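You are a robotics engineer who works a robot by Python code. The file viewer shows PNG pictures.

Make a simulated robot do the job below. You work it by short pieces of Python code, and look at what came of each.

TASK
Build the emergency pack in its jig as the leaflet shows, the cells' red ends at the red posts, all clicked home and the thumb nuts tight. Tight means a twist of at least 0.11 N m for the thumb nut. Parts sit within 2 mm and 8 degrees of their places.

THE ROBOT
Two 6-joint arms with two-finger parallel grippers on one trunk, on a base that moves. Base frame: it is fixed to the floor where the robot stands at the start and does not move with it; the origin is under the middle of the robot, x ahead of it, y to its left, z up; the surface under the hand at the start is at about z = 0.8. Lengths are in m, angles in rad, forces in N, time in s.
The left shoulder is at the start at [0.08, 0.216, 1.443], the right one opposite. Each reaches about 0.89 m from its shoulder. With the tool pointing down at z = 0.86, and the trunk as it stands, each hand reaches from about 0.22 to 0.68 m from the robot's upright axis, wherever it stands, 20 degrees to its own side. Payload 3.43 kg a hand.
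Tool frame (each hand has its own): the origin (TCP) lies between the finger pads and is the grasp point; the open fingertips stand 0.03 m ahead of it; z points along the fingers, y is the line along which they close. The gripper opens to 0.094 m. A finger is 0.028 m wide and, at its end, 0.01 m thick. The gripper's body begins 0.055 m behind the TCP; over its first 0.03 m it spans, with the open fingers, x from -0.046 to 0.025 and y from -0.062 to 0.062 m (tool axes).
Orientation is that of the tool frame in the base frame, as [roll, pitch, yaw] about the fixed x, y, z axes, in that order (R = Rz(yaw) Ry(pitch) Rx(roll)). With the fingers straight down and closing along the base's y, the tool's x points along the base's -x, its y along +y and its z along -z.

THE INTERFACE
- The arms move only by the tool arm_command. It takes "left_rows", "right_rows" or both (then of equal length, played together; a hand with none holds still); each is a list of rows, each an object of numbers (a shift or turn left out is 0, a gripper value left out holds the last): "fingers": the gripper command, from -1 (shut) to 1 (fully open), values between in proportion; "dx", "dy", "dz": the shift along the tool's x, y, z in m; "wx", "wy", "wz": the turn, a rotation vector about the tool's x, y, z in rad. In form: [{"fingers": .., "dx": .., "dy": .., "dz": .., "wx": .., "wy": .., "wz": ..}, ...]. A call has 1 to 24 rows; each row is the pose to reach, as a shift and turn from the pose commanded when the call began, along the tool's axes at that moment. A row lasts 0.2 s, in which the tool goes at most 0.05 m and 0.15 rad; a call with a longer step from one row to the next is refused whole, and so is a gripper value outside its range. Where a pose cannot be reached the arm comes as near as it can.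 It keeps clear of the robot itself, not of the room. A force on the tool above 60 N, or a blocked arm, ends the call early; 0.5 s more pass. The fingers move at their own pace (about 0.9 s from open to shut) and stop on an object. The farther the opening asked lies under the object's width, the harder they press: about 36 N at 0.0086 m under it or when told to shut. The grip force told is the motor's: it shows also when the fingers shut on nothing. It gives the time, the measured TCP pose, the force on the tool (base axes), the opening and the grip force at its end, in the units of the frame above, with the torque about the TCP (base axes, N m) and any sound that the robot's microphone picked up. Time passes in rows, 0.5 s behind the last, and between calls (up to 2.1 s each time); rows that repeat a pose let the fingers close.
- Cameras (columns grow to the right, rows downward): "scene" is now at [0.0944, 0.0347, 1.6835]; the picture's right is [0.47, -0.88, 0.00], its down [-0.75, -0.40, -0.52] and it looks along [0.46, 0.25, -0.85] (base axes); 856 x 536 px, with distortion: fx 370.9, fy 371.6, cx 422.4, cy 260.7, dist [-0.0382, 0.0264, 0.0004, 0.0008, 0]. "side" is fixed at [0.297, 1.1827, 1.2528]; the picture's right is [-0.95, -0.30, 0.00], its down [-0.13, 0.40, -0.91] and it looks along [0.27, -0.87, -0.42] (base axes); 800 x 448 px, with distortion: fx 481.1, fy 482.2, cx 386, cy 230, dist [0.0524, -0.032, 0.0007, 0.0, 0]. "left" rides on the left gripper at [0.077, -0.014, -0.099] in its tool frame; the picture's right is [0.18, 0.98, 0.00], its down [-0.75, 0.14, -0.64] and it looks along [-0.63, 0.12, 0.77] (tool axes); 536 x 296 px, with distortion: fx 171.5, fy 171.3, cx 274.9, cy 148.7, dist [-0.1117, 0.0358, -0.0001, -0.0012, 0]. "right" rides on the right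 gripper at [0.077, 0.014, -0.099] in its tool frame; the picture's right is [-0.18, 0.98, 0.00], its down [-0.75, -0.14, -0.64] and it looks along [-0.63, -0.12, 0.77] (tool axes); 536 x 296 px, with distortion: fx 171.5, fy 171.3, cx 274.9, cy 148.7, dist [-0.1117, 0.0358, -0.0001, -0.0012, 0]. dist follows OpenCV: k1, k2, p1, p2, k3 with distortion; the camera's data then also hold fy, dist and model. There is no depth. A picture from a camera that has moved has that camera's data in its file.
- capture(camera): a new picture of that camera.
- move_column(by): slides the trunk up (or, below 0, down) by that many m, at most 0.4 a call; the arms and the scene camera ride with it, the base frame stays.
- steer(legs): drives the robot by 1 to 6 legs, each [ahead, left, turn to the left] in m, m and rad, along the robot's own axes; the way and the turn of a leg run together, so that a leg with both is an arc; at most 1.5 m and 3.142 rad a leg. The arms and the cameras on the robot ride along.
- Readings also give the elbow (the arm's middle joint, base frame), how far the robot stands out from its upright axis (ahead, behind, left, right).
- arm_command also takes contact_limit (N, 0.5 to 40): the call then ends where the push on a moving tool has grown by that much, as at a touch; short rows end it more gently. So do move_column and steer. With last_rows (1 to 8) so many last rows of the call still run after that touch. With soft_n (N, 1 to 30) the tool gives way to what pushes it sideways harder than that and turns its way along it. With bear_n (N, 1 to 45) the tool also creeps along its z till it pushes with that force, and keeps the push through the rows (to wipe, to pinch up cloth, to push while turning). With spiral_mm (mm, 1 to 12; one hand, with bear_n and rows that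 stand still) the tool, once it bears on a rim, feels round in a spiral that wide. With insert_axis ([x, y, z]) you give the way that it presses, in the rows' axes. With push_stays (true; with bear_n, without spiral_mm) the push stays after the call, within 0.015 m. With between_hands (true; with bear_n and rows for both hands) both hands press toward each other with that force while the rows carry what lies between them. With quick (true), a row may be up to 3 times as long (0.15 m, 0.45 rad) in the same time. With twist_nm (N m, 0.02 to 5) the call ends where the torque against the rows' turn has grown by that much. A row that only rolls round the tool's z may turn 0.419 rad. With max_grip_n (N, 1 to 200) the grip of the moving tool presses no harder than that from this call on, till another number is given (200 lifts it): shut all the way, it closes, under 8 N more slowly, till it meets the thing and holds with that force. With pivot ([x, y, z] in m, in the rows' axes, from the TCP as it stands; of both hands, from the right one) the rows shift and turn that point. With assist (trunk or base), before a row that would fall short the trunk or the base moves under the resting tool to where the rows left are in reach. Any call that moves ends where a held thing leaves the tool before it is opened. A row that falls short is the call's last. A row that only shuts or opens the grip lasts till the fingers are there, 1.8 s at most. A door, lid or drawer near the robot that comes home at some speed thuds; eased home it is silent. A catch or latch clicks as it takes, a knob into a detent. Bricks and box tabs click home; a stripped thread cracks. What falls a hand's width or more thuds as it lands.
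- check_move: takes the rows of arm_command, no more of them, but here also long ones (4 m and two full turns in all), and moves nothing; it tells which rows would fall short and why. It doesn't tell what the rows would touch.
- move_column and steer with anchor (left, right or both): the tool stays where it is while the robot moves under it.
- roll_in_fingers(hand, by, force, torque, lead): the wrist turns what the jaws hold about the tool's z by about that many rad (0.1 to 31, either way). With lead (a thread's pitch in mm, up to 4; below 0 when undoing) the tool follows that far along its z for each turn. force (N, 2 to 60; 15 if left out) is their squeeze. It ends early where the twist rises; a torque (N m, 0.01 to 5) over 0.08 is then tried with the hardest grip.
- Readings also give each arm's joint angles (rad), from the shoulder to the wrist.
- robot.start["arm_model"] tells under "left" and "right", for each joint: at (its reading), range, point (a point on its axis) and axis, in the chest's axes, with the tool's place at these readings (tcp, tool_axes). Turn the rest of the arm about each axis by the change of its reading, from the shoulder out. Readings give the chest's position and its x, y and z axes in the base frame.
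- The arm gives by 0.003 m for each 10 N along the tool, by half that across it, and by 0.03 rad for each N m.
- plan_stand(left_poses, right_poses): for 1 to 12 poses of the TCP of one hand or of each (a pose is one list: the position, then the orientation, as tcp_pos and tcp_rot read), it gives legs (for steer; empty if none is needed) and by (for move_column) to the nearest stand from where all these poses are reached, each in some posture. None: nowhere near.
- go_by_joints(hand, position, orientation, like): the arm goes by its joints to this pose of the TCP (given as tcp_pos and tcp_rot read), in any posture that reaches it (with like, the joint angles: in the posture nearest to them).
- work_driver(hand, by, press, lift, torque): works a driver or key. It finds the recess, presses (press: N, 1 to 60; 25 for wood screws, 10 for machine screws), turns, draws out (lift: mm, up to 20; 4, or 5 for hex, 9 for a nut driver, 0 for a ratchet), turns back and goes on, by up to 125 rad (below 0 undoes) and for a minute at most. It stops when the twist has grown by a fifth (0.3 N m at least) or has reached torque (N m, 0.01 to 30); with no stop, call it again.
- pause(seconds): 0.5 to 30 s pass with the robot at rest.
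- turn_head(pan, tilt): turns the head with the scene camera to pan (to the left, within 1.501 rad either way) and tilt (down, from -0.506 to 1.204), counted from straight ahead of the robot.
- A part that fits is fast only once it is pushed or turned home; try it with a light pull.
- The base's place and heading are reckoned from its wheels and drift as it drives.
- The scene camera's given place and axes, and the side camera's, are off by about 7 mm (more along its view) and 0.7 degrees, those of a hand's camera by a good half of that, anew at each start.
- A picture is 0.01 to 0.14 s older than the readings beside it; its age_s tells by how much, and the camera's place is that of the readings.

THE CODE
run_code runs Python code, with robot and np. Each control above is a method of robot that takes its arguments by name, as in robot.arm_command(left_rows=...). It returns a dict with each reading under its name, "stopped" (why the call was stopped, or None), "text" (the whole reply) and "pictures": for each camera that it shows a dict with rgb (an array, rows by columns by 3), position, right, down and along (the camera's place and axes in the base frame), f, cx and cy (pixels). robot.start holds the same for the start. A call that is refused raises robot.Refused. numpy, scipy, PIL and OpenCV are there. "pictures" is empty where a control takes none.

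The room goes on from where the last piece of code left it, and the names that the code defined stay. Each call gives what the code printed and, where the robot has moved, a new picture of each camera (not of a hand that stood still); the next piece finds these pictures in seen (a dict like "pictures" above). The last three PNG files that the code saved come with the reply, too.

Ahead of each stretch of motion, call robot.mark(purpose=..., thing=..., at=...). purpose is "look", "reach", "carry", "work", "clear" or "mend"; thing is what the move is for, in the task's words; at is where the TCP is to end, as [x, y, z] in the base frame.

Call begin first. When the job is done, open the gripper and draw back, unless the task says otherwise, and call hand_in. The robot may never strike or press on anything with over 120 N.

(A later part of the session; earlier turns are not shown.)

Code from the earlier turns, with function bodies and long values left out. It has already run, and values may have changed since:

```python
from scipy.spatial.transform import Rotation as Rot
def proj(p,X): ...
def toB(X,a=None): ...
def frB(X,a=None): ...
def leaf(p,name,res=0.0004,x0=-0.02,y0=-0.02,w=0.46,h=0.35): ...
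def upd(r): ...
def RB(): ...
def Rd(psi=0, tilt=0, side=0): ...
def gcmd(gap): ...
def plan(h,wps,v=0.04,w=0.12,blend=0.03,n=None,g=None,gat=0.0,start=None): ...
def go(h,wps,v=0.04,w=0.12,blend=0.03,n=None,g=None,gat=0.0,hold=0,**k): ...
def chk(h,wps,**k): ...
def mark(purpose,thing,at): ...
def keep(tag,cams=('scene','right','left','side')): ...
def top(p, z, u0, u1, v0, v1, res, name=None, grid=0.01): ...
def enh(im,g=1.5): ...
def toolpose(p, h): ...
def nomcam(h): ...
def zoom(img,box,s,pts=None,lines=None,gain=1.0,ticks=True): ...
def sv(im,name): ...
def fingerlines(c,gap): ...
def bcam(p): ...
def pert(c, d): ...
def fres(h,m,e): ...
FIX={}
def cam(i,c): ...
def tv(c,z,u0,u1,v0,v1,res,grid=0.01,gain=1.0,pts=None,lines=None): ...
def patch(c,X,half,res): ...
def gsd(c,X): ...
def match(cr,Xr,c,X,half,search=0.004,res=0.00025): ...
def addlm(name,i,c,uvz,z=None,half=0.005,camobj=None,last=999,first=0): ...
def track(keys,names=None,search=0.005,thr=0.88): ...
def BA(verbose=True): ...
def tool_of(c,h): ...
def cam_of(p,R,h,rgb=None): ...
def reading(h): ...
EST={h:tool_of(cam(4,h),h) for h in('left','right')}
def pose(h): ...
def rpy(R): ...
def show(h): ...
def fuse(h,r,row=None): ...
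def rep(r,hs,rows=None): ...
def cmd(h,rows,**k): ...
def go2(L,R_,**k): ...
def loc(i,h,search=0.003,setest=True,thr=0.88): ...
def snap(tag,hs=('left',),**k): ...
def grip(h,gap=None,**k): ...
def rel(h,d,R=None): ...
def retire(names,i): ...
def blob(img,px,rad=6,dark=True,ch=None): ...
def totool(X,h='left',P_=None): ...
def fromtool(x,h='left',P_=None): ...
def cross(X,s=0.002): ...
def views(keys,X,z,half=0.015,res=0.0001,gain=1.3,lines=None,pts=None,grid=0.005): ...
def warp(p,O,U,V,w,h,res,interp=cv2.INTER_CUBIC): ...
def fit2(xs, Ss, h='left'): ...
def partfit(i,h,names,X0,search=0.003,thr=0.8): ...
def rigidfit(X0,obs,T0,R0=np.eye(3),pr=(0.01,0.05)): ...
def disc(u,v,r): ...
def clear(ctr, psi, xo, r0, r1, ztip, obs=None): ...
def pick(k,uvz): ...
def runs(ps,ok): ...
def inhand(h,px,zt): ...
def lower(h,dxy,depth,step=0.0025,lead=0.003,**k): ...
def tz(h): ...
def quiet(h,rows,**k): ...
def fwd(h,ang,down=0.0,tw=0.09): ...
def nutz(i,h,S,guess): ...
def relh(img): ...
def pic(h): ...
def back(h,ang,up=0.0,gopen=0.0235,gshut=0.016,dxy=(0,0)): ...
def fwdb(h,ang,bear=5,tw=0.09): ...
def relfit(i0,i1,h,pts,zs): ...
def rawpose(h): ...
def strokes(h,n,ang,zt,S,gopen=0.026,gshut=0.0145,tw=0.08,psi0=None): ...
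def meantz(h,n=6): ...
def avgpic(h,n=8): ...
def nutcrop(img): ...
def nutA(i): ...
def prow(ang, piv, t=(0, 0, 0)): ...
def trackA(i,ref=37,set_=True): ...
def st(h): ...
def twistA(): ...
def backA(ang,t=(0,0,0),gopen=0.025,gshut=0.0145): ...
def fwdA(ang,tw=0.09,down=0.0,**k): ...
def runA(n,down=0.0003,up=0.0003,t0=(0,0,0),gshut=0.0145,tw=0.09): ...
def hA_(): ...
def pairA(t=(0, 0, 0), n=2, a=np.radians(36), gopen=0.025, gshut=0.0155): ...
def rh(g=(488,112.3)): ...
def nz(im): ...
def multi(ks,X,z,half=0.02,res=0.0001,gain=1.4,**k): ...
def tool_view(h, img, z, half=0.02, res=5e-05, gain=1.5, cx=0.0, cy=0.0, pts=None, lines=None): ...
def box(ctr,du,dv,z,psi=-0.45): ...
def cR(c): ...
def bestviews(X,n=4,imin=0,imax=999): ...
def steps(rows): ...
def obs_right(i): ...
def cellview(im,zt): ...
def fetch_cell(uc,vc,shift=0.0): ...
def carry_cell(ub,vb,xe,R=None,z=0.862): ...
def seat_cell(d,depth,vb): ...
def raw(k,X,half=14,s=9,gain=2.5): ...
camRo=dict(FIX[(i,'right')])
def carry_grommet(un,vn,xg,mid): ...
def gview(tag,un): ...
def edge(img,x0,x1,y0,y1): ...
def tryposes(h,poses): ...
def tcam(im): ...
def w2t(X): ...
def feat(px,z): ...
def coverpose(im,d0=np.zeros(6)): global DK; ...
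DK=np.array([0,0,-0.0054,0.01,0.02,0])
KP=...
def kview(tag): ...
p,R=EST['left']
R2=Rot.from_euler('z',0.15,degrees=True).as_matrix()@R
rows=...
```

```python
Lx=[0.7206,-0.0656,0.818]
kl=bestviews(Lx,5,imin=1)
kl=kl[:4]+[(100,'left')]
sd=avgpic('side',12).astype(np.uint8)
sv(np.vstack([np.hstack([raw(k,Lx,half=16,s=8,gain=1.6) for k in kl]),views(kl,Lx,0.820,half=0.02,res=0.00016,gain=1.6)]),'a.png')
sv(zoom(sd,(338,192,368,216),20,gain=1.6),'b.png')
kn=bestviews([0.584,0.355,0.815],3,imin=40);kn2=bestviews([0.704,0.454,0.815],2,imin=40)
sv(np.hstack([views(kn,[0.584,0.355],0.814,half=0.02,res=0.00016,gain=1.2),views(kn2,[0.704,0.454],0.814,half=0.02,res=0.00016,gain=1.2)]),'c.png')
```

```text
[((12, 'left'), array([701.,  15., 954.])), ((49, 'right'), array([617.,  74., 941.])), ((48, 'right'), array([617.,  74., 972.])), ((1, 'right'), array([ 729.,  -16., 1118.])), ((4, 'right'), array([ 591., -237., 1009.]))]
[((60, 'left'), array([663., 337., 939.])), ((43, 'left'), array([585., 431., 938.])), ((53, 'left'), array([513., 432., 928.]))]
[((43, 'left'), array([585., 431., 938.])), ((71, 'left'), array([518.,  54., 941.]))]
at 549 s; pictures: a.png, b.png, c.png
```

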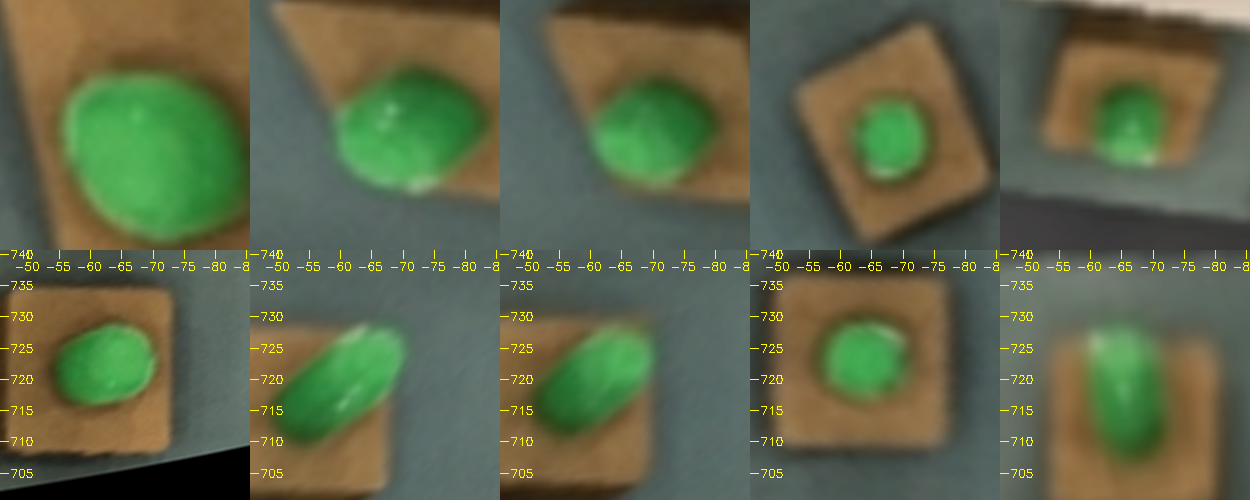

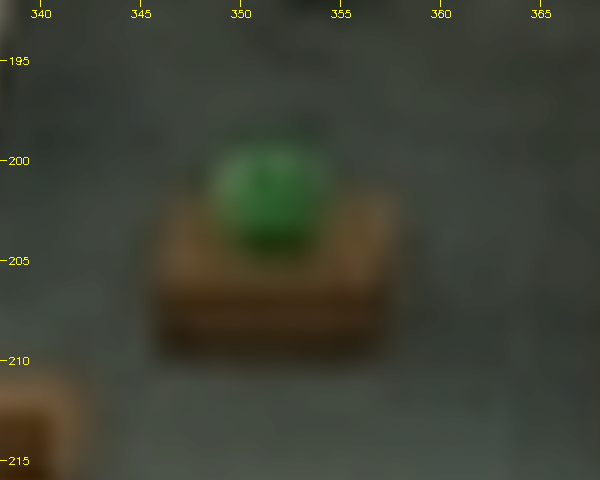

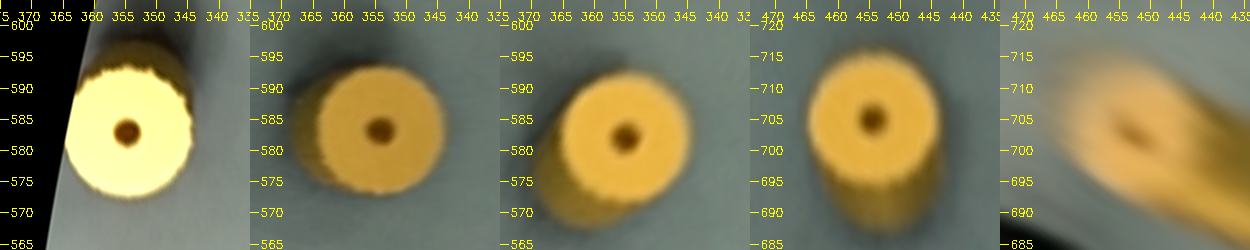

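```python
p,R=EST['left']
mark('clear','cover',p+[0,0,0.02])
r=cmd('left',[dict(fingers=1.0)])
p,R=EST['left'];q=EST['right'][0]
Rn=Rd(-10)
Lw=[(p+[0,0,0.02],None),(np.array([0.608,0.0,0.903]),Rd(-2)),(np.array([0.584,0.335,0.888]),Rn),(np.array([0.5827,0.3538,0.864]),Rn)]
Rw=[(q+[0.003,0.015,0.02],None),(np.array([0.63,-0.28,0.902]),None),(np.array([0.715,-0.085,0.895]),None),(np.array([0.7228,-0.064,0.868]),Rd(0))]
a=plan('left',Lw,v=0.034,blend=0.012);n=len(a)
for row in a[4:]: row['fingers']=gcmd(0.032)
b=[dict(),dict()]+plan('right',Rw,n=n-2,blend=0.015,g=0.024)
print(n,steps(a),steps(b))
t=robot.check_move(left_rows=a,right_rows=b)['text'];print(t)
assert 'every row' in t
mark('reach','green lens',[0.7228,-0.064,0.843])
r=rep(robot.arm_command(left_rows=a,right_rows=b),['left','right'],[a,b])
i=snap('overlens',hs=('left','right'))
for h in('left','right'): FIX[(i,h)]['rgb']=avgpic(h,10).astype(np.uint8)
sv(np.hstack([views([(i,'right')],[0.7228,-0.064],0.820,half=0.02,res=0.00008,gain=1.5),views([(i,'left')],[0.5827,0.3545],0.814,half=0.02,res=0.00008,gain=1.2)]),'a.png')
sv(np.vstack([tv(cam(i,'right'),0.8453,0.56,0.675,-0.29,-0.02,0.00025,0.01,1.1)]),'b.png')
```

```text
left t 549.8 est [616.8 -85.2 882.1] [ 0.09  0.1  -0.19] read [615.4 -86.  882.3] [ 0.09  0.11 -0.08] F [ 0.5  0.2 -1. ] M [-0.04  0.    0.01] gap 0.0942 gf 0.0 chest 1.3827
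16 (np.float64(0.0325), np.float64(0.013)) (np.float64(0.0311), np.float64(0.001))
every row is in reach
left t 553.3 est [582.2 353.9 861.6] [-0.03 -0.3  -9.94] read [582.1 355.  860.6] [-0.03 -0.34 -9.88] F [-0.3 -0.3  0.5] M [-0.03 -0.03  0.  ] gap 0.0315 gf 0.0 chest 1.3827
right t 553.3 est [723.1 -64.4 868.4] [-0.04  0.1   0.09] read [723.5 -64.8 868.8] [-0.03  0.11  0.09] F [-0.5 -0.3  0. ] M [0.02 0.   0.01] gap 0.0241 gf 0.1 chest 1.3827
log 101 overlens
loc left few []
loc right {'jigFL': 0.2, 'st1': 1.0, 'st2': 0.3} shift [-0.5  0.6  0.4] -> [722.7 -63.8 868.7] [0.01 0.11 0.11]
at 553 s; pictures: scene, right, left, side, a.png, b.png
```

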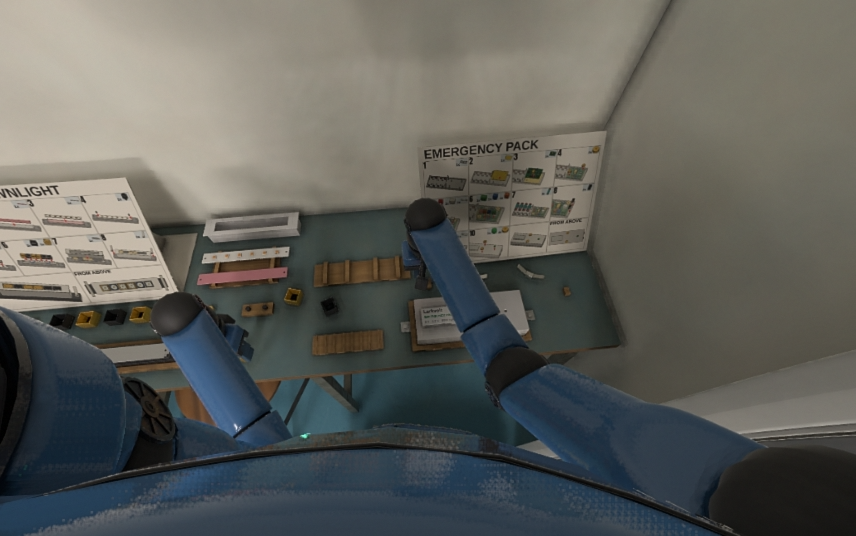

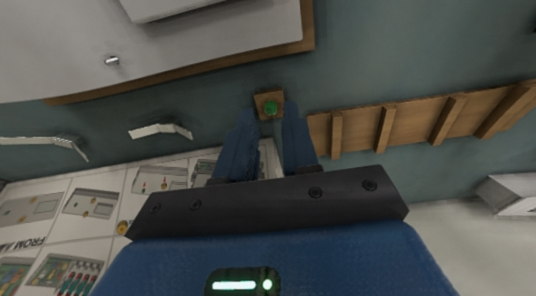

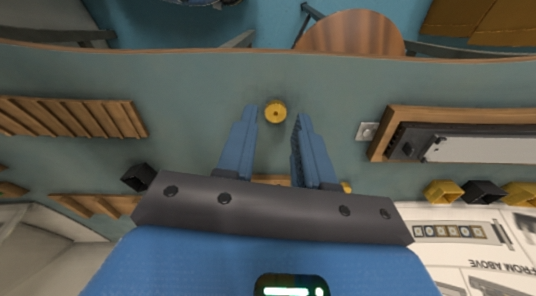

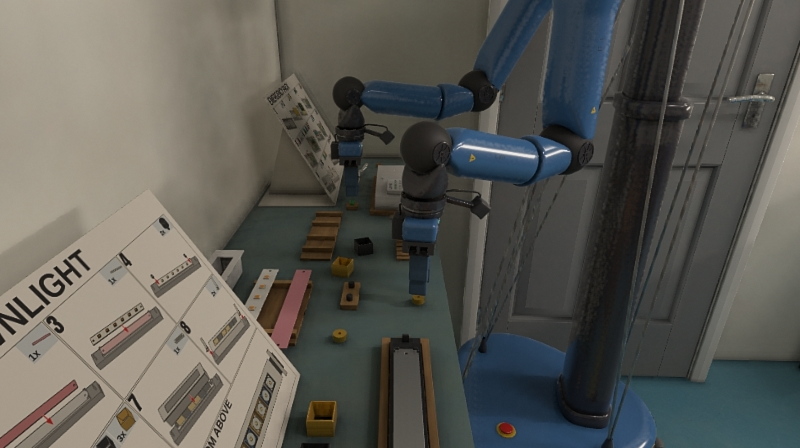

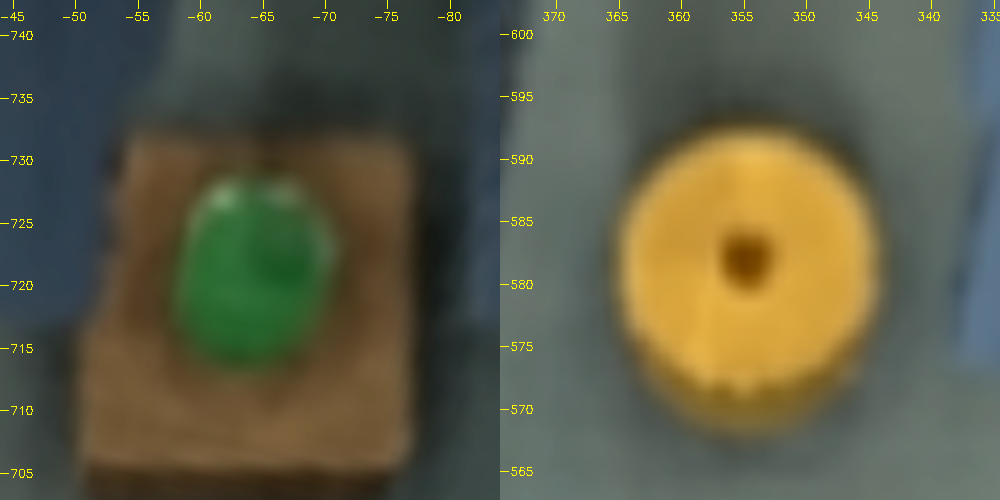

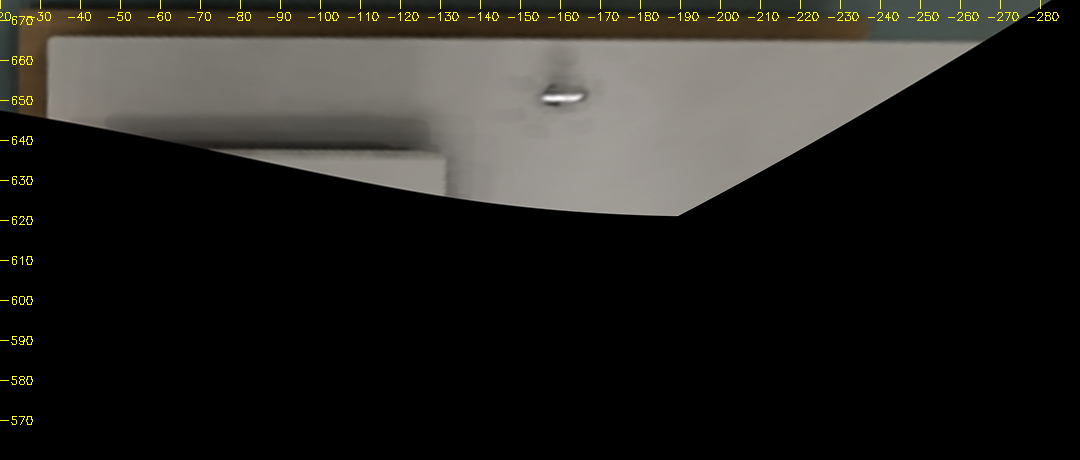

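```python
retire(['lensB'],101)
Tn=np.array([0.5813,0.3547,0.8335])-Rn@np.array([0,0.0007,0]);Tl=np.array([0.7228,-0.0644,0.8432])
r=go2(dict(wps=[(Tn+[0,0,0.012],Rn),(Tn,Rn)],v=0.012),dict(wps=[(Tl+[0,0,0.012],Rd(0)),(Tl,Rd(0))],v=0.012))
imL=avgpic('left',8).astype(np.uint8);imR=avgpic('right',8).astype(np.uint8)
sv(np.hstack([tool_view('left',imL,0.0212,half=0.02,res=0.00008,gain=1.3),tool_view('right',imR,0.023,half=0.02,res=0.00008,gain=1.5)]),'a.png')
r=rep(robot.arm_command(left_rows=[dict(fingers=-1.0)],right_rows=[dict(fingers=-1.0)]),['left','right'],[[{}],[{}]])
i=snap('lensgrip',hs=('left','right'))
imN0=avgpic('left',8).astype(np.uint8);imP0=avgpic('right',8).astype(np.uint8)
sv(np.hstack([tool_view('left',imN0,0.0212,half=0.02,res=0.00008,gain=1.5),tool_view('right',imP0,0.023,half=0.02,res=0.00008,gain=2)]),'b.png')
```

```text
left t 554.7 est [580.8 353.9 834. ] [-0.    0.13 -9.92] read [580.7 354.  834.2] [-0.03  0.29 -9.82] F [ 0.3 -0.5  0.6] M [-0.01 -0.02  0.  ] gap 0.0315 gf 0.1 chest 1.3827
right t 554.7 est [722.8 -64.8 843.1] [-0.01  0.06  0.04] read [722.8 -66.  843.1] [-0.03  0.11  0.09] F [-0.7  0.4 -0.4] M [ 0.06 -0.02 -0.02] gap 0.0241 gf 0.1 chest 1.3827
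left t 555.4 est [580.9 353.2 834.2] [-0.    0.17 -9.89] read [581.  352.4 834.2] [-0.03  0.29 -9.82] F [ 0.4 -0.1  0.1] M [-0.02  0.02  0.  ] gap 0.0187 gf 36.0 chest 1.3827
right t 555.4 est [722.9 -65.  842.9] [0.01 0.1  0.07] read [723.  -65.6 842.8] [0.03 0.11 0.09] F [-0.   0.6  0.4] M [ 0.01 -0.    0.02] gap 0.0105 gf 35.8 chest 1.3827
log 102 lensgrip
loc left few []
loc right {'jigFL': 0.1, 'st1': 1.1, 'st2': 0.6} shift [ 0.  -0.1 -0.2] -> [722.9 -65.1 842.7] [0.05 0.09 0.11]
at 555 s; pictures: scene, right, left, side, a.png, b.png
```

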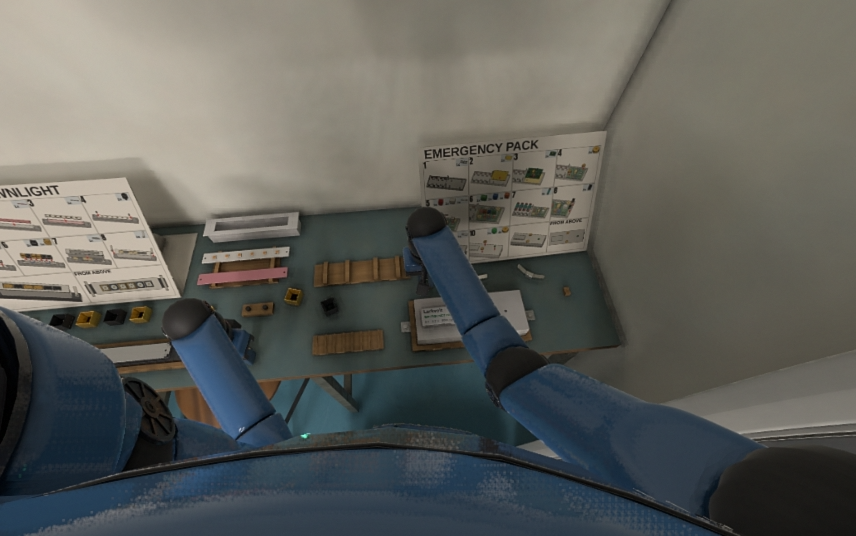

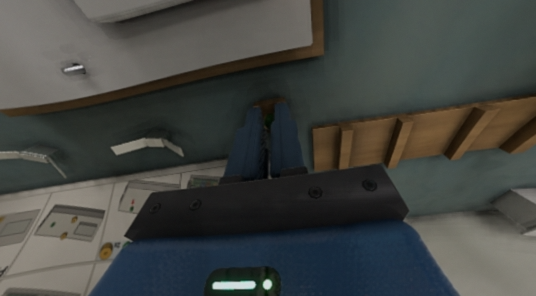

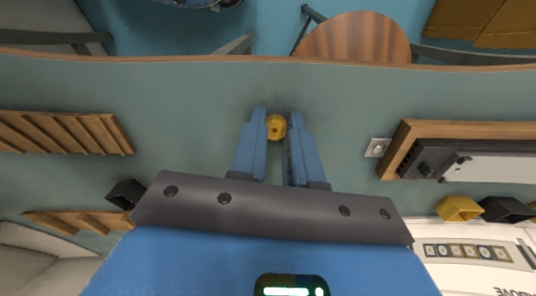

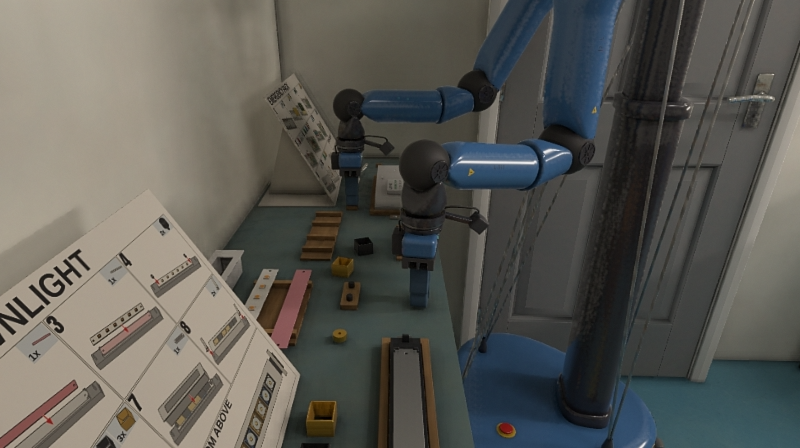

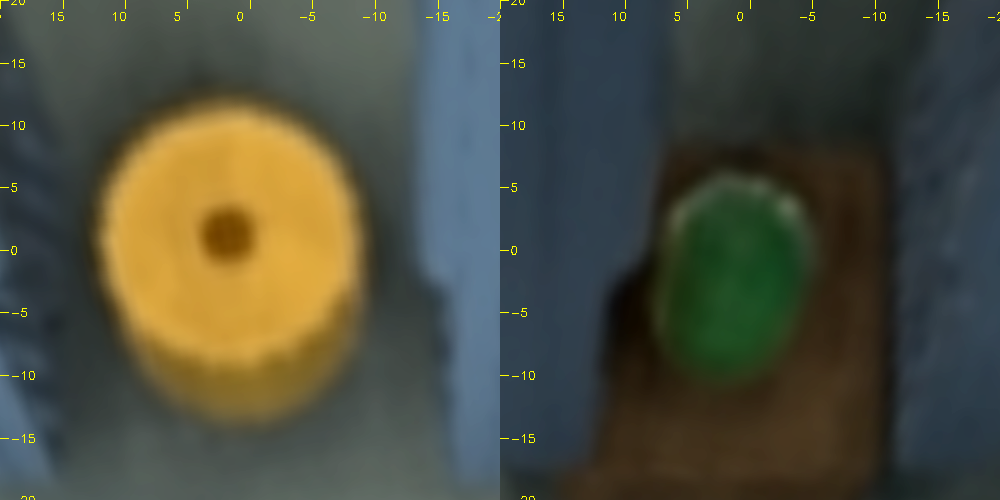

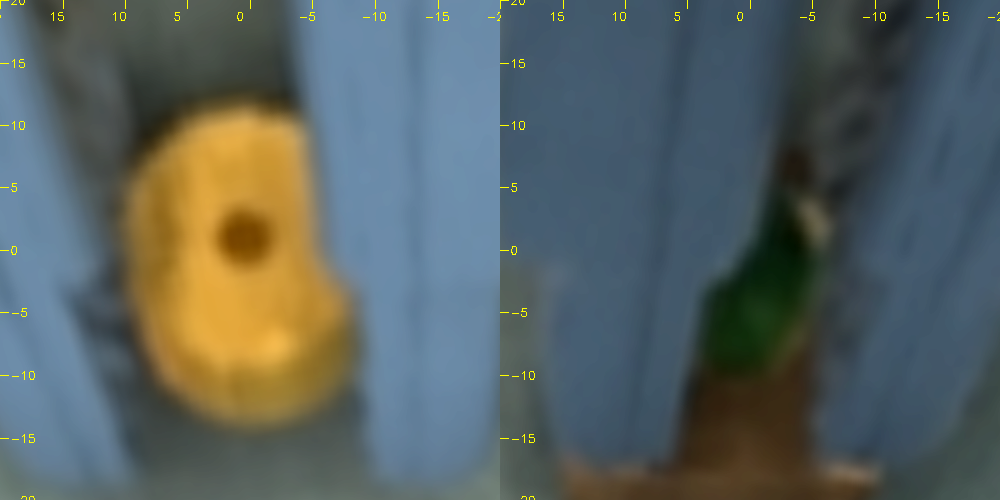

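```python
q=EST['right'][0]
tgt=np.array([0.6168,-0.2343,0.892])
mark('carry','green lens',[tgt[0],tgt[1],0.877])
wps=[(q+[0,0,0.03],None),(np.array([0.712,-0.085,0.903]),Rd(0)),(np.array([tgt[0]+0.006,tgt[1]+0.009,0.907]),Rd(0)),(tgt,Rd(0))]
rows=plan('right',wps,v=0.028,blend=0.012);print(len(rows),steps(rows))
t=robot.check_move(right_rows=rows)['text'];print(t)
assert 'every row' in t
r=cmd('right',rows+[dict(rows[-1])])
i=snap('lenshover',hs=('right',))
im=avgpic('right',12).astype(np.uint8);FIX[(i,'right')]['rgb']=im
sv(np.hstack([zoom(im,(245,90,295,135),12,gain=1.6),zoom(imP0,(245,90,295,135),12,gain=2)]),'a.png')
sv(tv(cam(i,'right'),0.8453,0.56,0.675,-0.29,-0.11,0.00018,0.01,1.1),'b.png')
sd=avgpic('side',12).astype(np.uint8)
sv(zoom(sd,(378,150,414,190),16,gain=1.6),'c.png')
```

```text
12 (np.float64(0.0239), np.float64(0.002))
every row is in reach
right t 558.3 est [ 616.2 -233.9  892.2] [ 0.04 -0.01 -0.41] read [ 615.7 -234.1  891.7] [ 0.03 -0.06 -0.42] F [ 0.4 -0.1  0.3] M [ 0.02 -0.01  0.02] gap 0.0105 gf 36.1 chest 1.3827
log 103 lenshover
loc right {'bp1': 0.1, 'bp2': 0.1} shift [-0.2  0.2 -0.1] -> [ 616.  -233.8  892.1] [ 0.05  0.01 -0.41]
at 558 s; pictures: scene, right, side, a.png, b.png, c.png
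```

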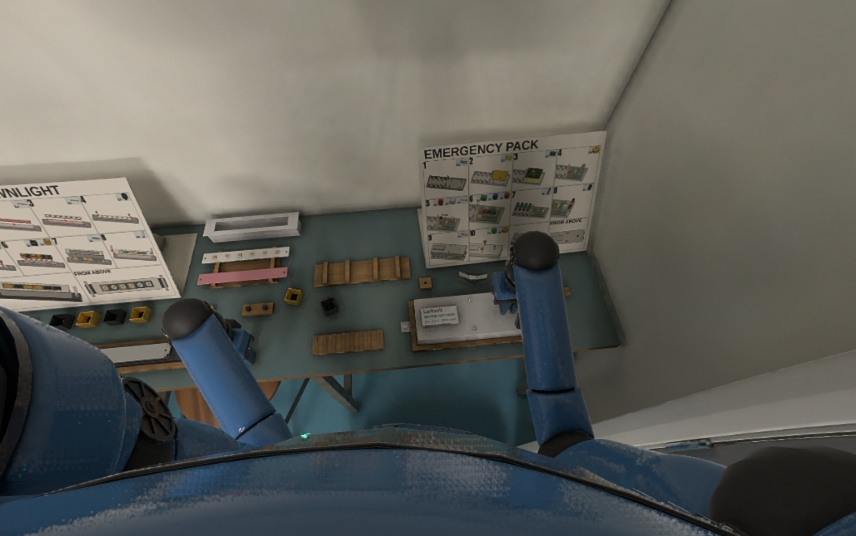

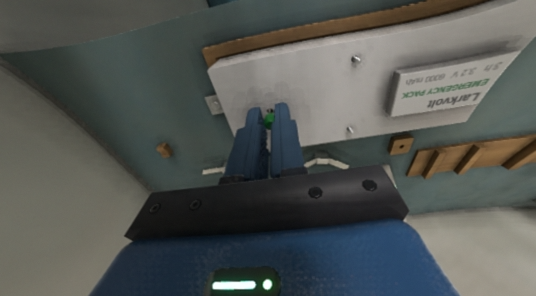

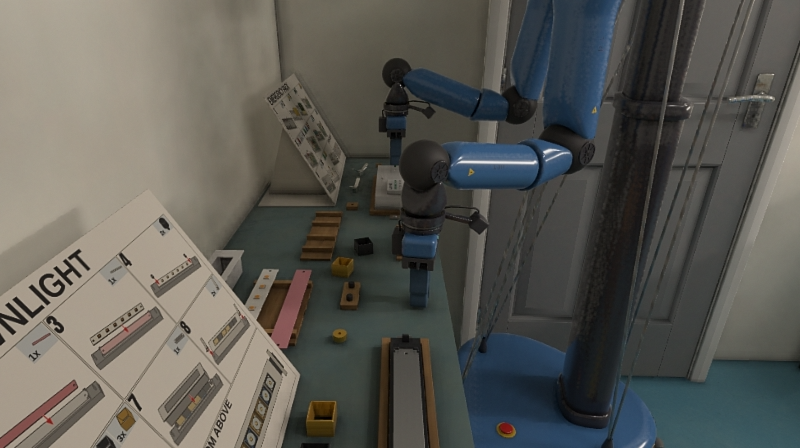

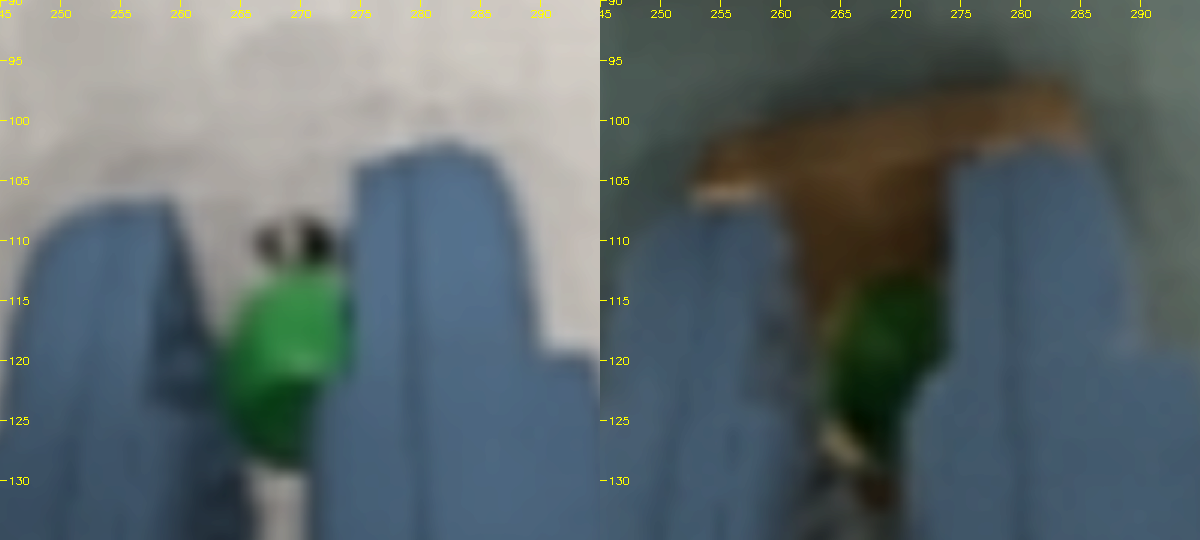

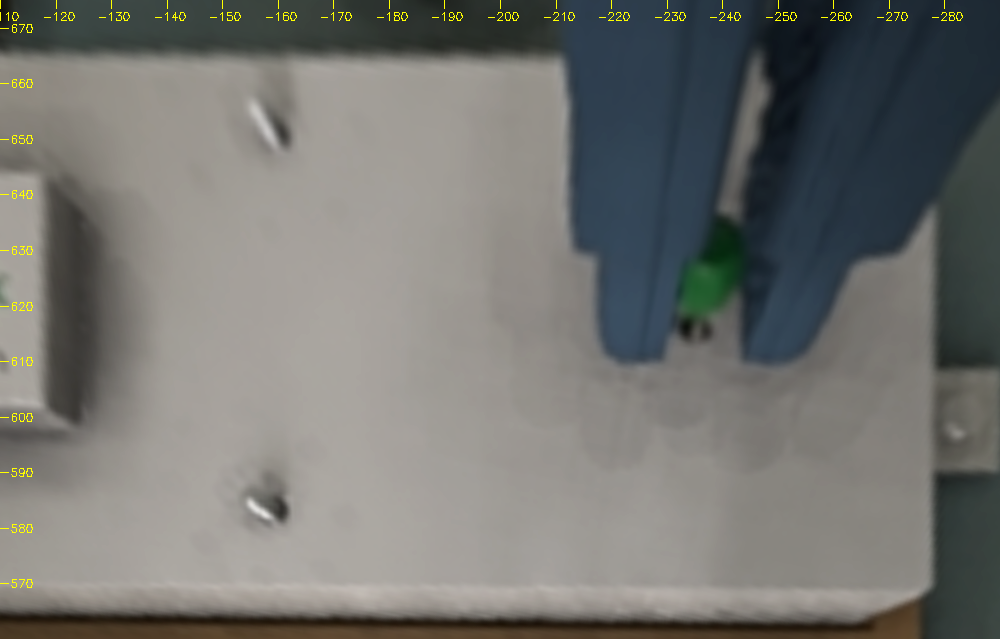

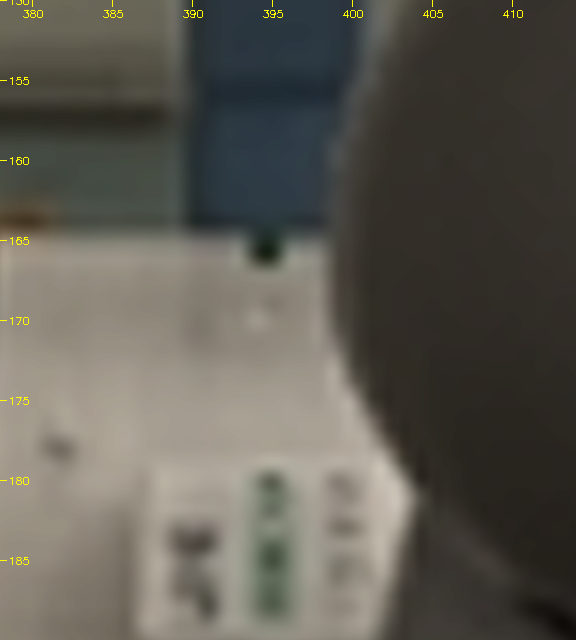

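```python
zt=EST['right'][0][2]-0.8453
H=inhand('right',(269.6,110.4),zt);a=inhand('right',(270.3,112.4),0.0317);b=inhand('right',(268,129.2),0.0227)
print((H*1000).round(1),(a*1000).round(1),(b*1000).round(1))
Lc=np.array([(a[0]+b[0])/2,-0.0004,0.036])
d=fromtool(H,'right')-fromtool(Lc,'right');print(Lc*1000,d*1000)
p=EST['right'][0]
mark('work','green lens',p+[d[0],d[1],-0.015])
r=lower('right',np.clip(d[:2],-0.002,0.002),0.019,step=0.002,contact_limit=6)
i=snap('lenstouch',hs=('right',))
im=avgpic('right',12).astype(np.uint8);FIX[(i,'right')]['rgb']=im
sv(np.hstack([zoom(im,(245,90,295,135),12,gain=1.6)]),'a.png')
```

```text
[ 0.2 -1.3 46.8] [ 5.8  0.8 31.7] [-4.6 -3.2 22.7]
[ 0.6047 -0.4    36.    ] [  0.3583  -0.8787 -10.7728]
>> stopped in row 10 (right hand): the force on the tool changed by as much as was asked; the commanded pose now lies on the row's line, as far along as the tool got ['heard: snap', "stopped in row 10 (right hand): the force on the tool changed by as much as was asked; the commanded pose now lies on the row's line, as far along as the tool got"]
right t 561.0 est [ 616.5 -234.7  877.4] [-0.02 -0.06 -0.4 ] read [ 616.8 -234.9  877.3] [ 0.03 -0.06 -0.42] F [ 0.8 -0.4  1. ] M [-0.03 -0.   -0.03] gap 0.0105 gf 36.4 chest 1.3826
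log 104 lenstouch
loc right {'bp1': 0.2, 'bp2': 0.1} shift [-0.1  0.2 -0.1] -> [ 616.3 -234.4  877.3] [-0.   -0.05 -0.4 ]
at 561 s; pictures: scene, right, side, a.png
```

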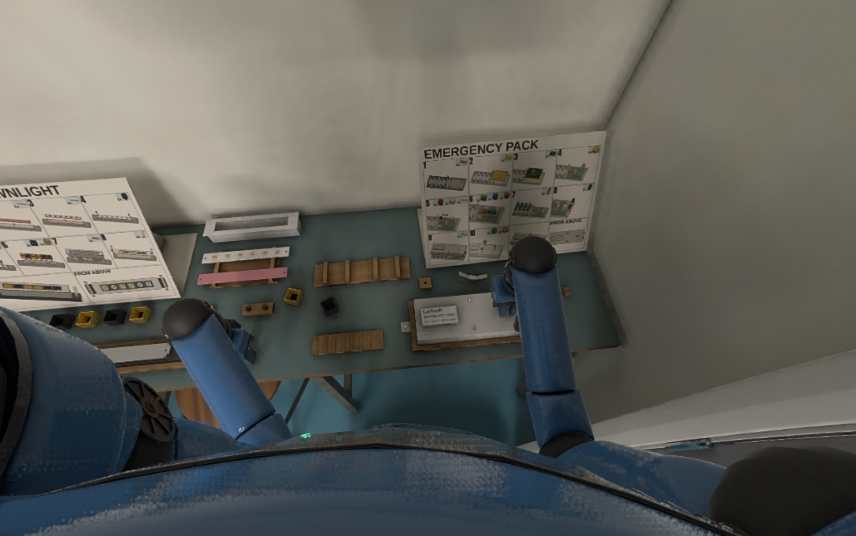

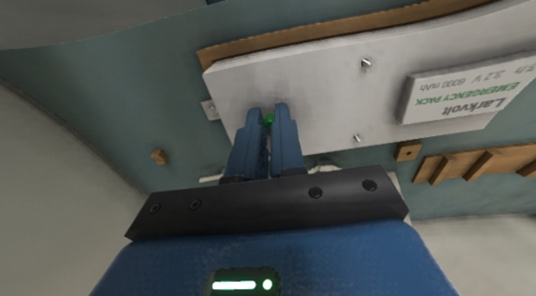

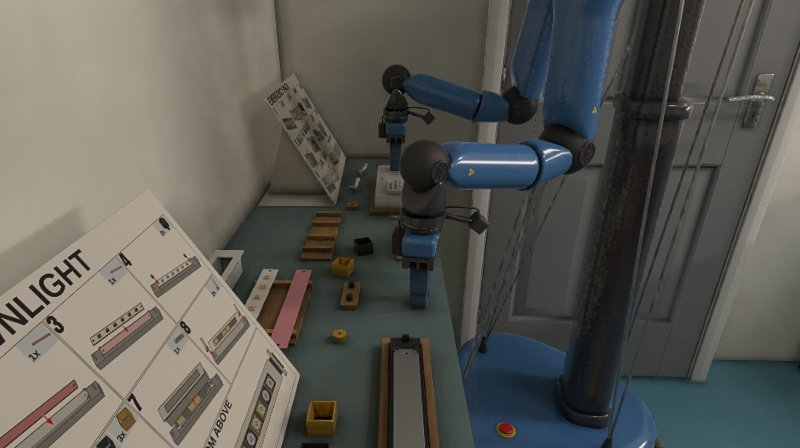

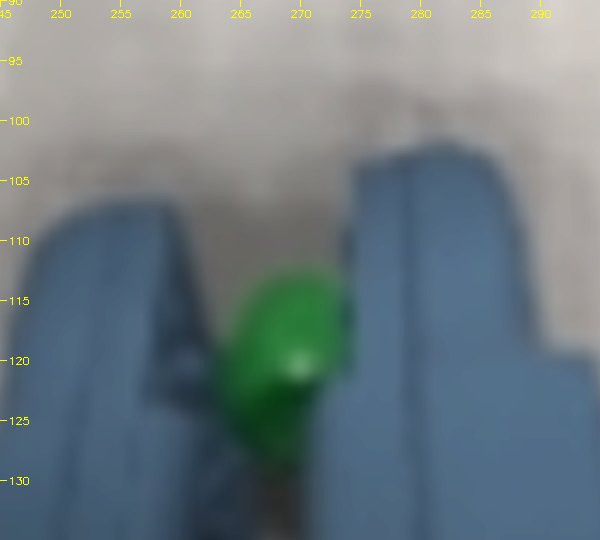

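```python
q=EST['right'][0]
mark('clear','green lens',[0.585,-0.394,0.890])
r=grip('right',0.022)
SF=np.array([0.6517,-0.1582]);SN=np.array([0.5836,-0.1578])
NX=np.array([-0.0010,0.0006,0.0212])
Rn=Rd(-10)
tgt=np.r_[SF,0.897]-Rn@np.r_[NX[:2],0]
p=EST['left'][0];q=EST['right'][0]
Lw=[(p+[0,0,0.03],None),(np.array([0.592,0.29,0.895]),Rn),(np.array([tgt[0]-0.002,tgt[1]+0.015,0.910]),Rn),(tgt,Rn)]
Rw=[(q+[0,0,0.022],None),(np.array([0.59,-0.37,0.900]),Rd(0)),(np.array([0.585,-0.394,0.890]),Rd(0))]
a=plan('left',Lw,v=0.042,blend=0.012);n=len(a)
b=plan('right',Rw,n=9,blend=0.012);b+=[dict(b[-1]) for _ in range(n-9)]
print(n,steps(a),steps(b))
t=robot.check_move(left_rows=a,right_rows=b)['text'];print(t)
assert 'every row' in t
mark('carry','thumb nut',[tgt[0],tgt[1],0.881])
r=rep(robot.arm_command(left_rows=a,right_rows=b),['left','right'],[a,b])
i=snap('nutChover',hs=('left','right'))
for h in('left','right'): FIX[(i,h)]['rgb']=avgpic(h,10).astype(np.uint8)
camRo=dict(FIX[(i,'right')])
im=FIX[(i,'left')]['rgb']
sv(np.hstack([zoom(im,(252,95,302,145),11,gain=1.3),zoom(imN0,(252,95,302,145),11,gain=1.5)]),'a.png')
sv(np.hstack([tv(cam(i,'left'),0.8453,0.565,0.675,-0.185,-0.13,0.00013,0.005,1.1),tv(cam(i,'right'),0.8453,0.565,0.675,-0.245,-0.13,0.00013,0.005,1.1)]),'b.png')
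```

```text
right t 562.0 est [ 616.4 -234.5  877.3] [-0.01 -0.05 -0.4 ] read [ 616.8 -234.9  877. ] [ 0.03 -0.06 -0.42] F [0.6 0.2 0.2] M [-0.03 -0.    0.01] gap 0.0227 gf 0.1 chest 1.3827
16 (np.float64(0.0384), np.float64(0.002)) (np.float64(0.0247), np.float64(0.001))
every row is in reach
left t 565.7 est [ 649.8 -158.2  897.3] [-0.01  0.19 -9.88] read [ 650.  -158.2  897.1] [ 0.03  0.17 -9.88] F [-0.   0.5  0.4] M [0.03 0.   0.  ] gap 0.0187 gf 36.7 chest 1.3827
right t 565.7 est [ 585.1 -394.5  889. ] [-0.   -0.05  0.1 ] read [ 584.8 -395.6  888.8] [ 0.03 -0.06  0.09] F [0.3 0.5 1. ] M [-0.01  0.01  0.02] gap 0.0227 gf 0.0 chest 1.3827
log 105 nutChover
loc left {'st1': 0.1, 'st3': 0.1} shift [ 0.1 -0.   0.3] -> [ 649.9 -158.2  897.7] [-0.01  0.17 -9.9 ]
loc right {'bp1': 0.4, 'bp2': 0.2, 'st1': 0.4, 'boltR': 0.1, 'wallNR': 1.4} shift [ 0.8  0.1 -0.2] -> [ 585.9 -394.4  888.8] [-0.01 -0.09  0.19]
at 566 s; pictures: scene, right, left, side, a.png, b.png
```

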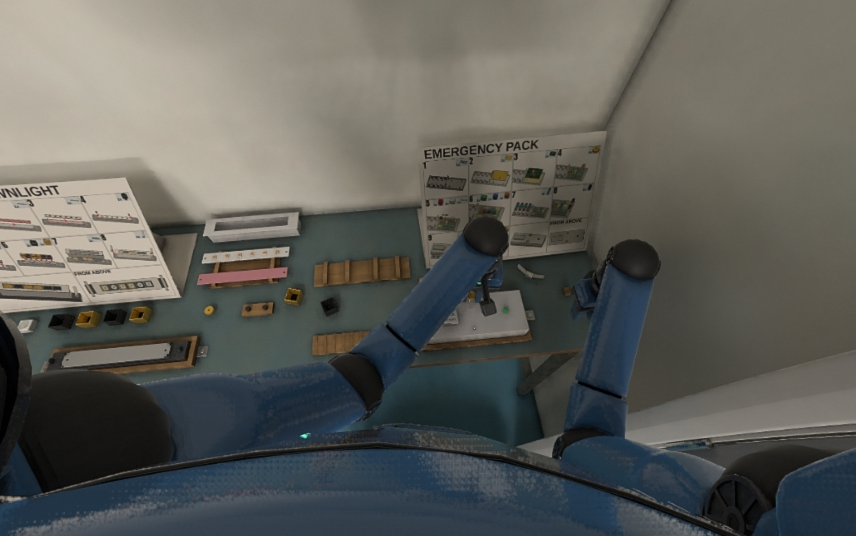

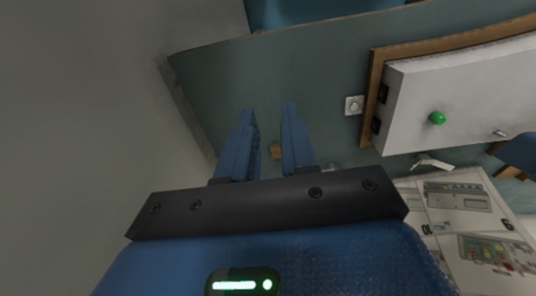

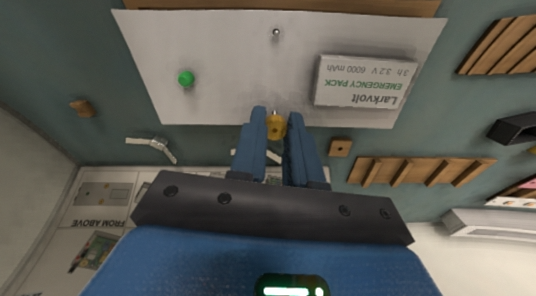

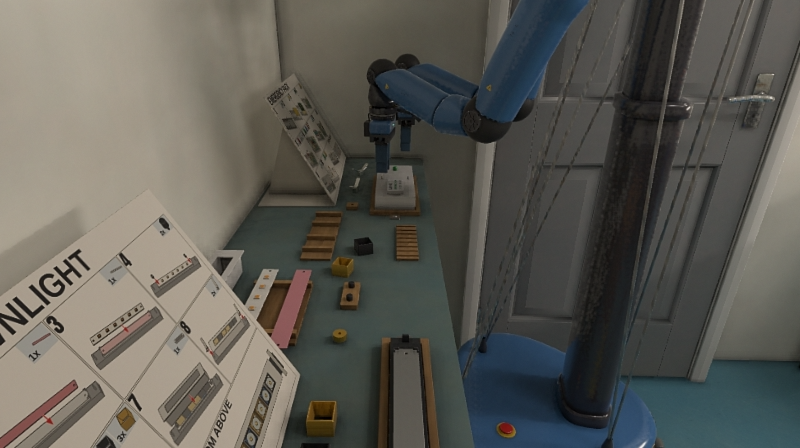

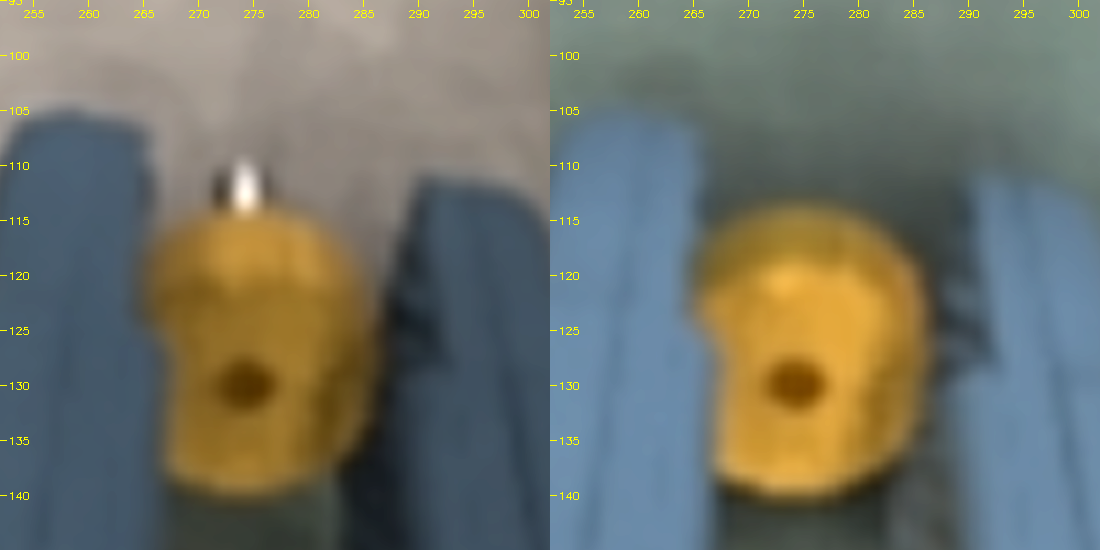

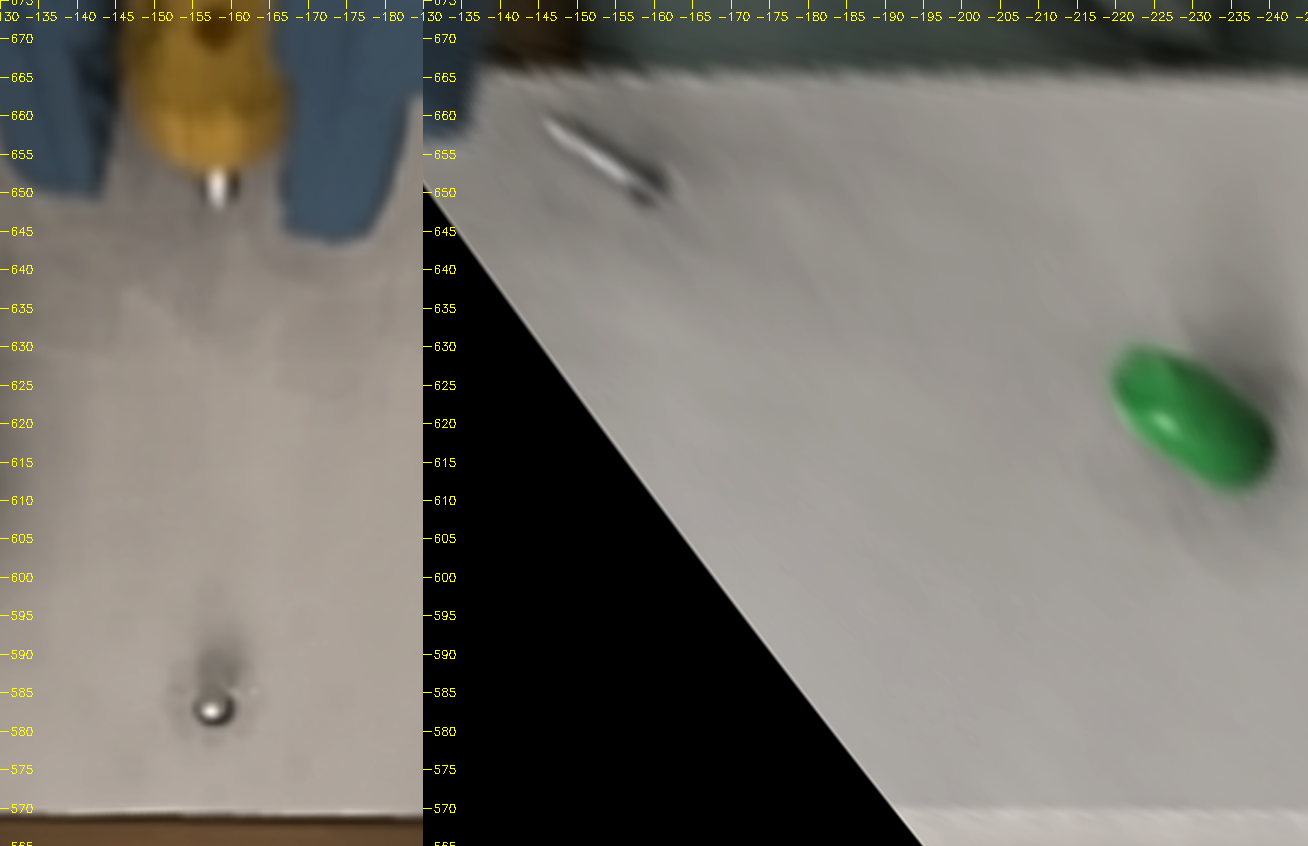

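```python
r=lower('left',(0.0,-0.0005),0.021,step=0.0025,contact_limit=4)
def nview(tag):
    i=snap(tag,hs=('left',));obs_right(i)
    FIX[(i,'left')]['rgb']=im=avgpic('left',10).astype(np.uint8)
    px=blob(im,(274.3,130),5);print('hole px',px.round(2),'in hand',(inhand('left',px,0.0212)*1000).round(1),'nut bottom',(fromtool(np.r_[NX[:2],0.0332])*1000).round(1))
    qq=proj(camRo,[EST['left'][0][0],-0.158,0.852])
    sv(np.hstack([zoom(im,(252,95,302,145),11,gain=1.3),zoom(FIX[(i,'right')]['rgb'],(qq[0]-30,qq[1]-25,qq[0]+30,qq[1]+25),11,gain=1.3)[:550]]),'a.png')
    return i
i=nview('nutCtouch')
```

```text
>> stopped in row 10 (left hand): the force on the tool changed by as much as was asked; the commanded pose now lies on the row's line, as far along as the tool got ["stopped in row 10 (left hand): the force on the tool changed by as much as was asked; the commanded pose now lies on the row's line, as far along as the tool got"]
left t 568.2 est [ 649.9 -158.6  882. ] [ 0.02  0.22 -9.84] read [ 650.1 -157.9  882.2] [ 0.03  0.17 -9.88] F [-0.1 -0.5  1.8] M [0.05 0.04 0.02] gap 0.0187 gf 36.1 chest 1.3827
log 106 nutCtouch
loc left {'st3': 0.3, 'bp4': 0.3} shift [-0.8  0.2  0.3] -> [ 649.1 -158.4  882.3] [-0.03  0.24 -9.7 ]
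hole px [274.26 130.06] in hand [-1.1  0.4 21.2] nut bottom [ 650.1 -158.   849.1]
at 568 s; pictures: scene, left, side, a.png
```

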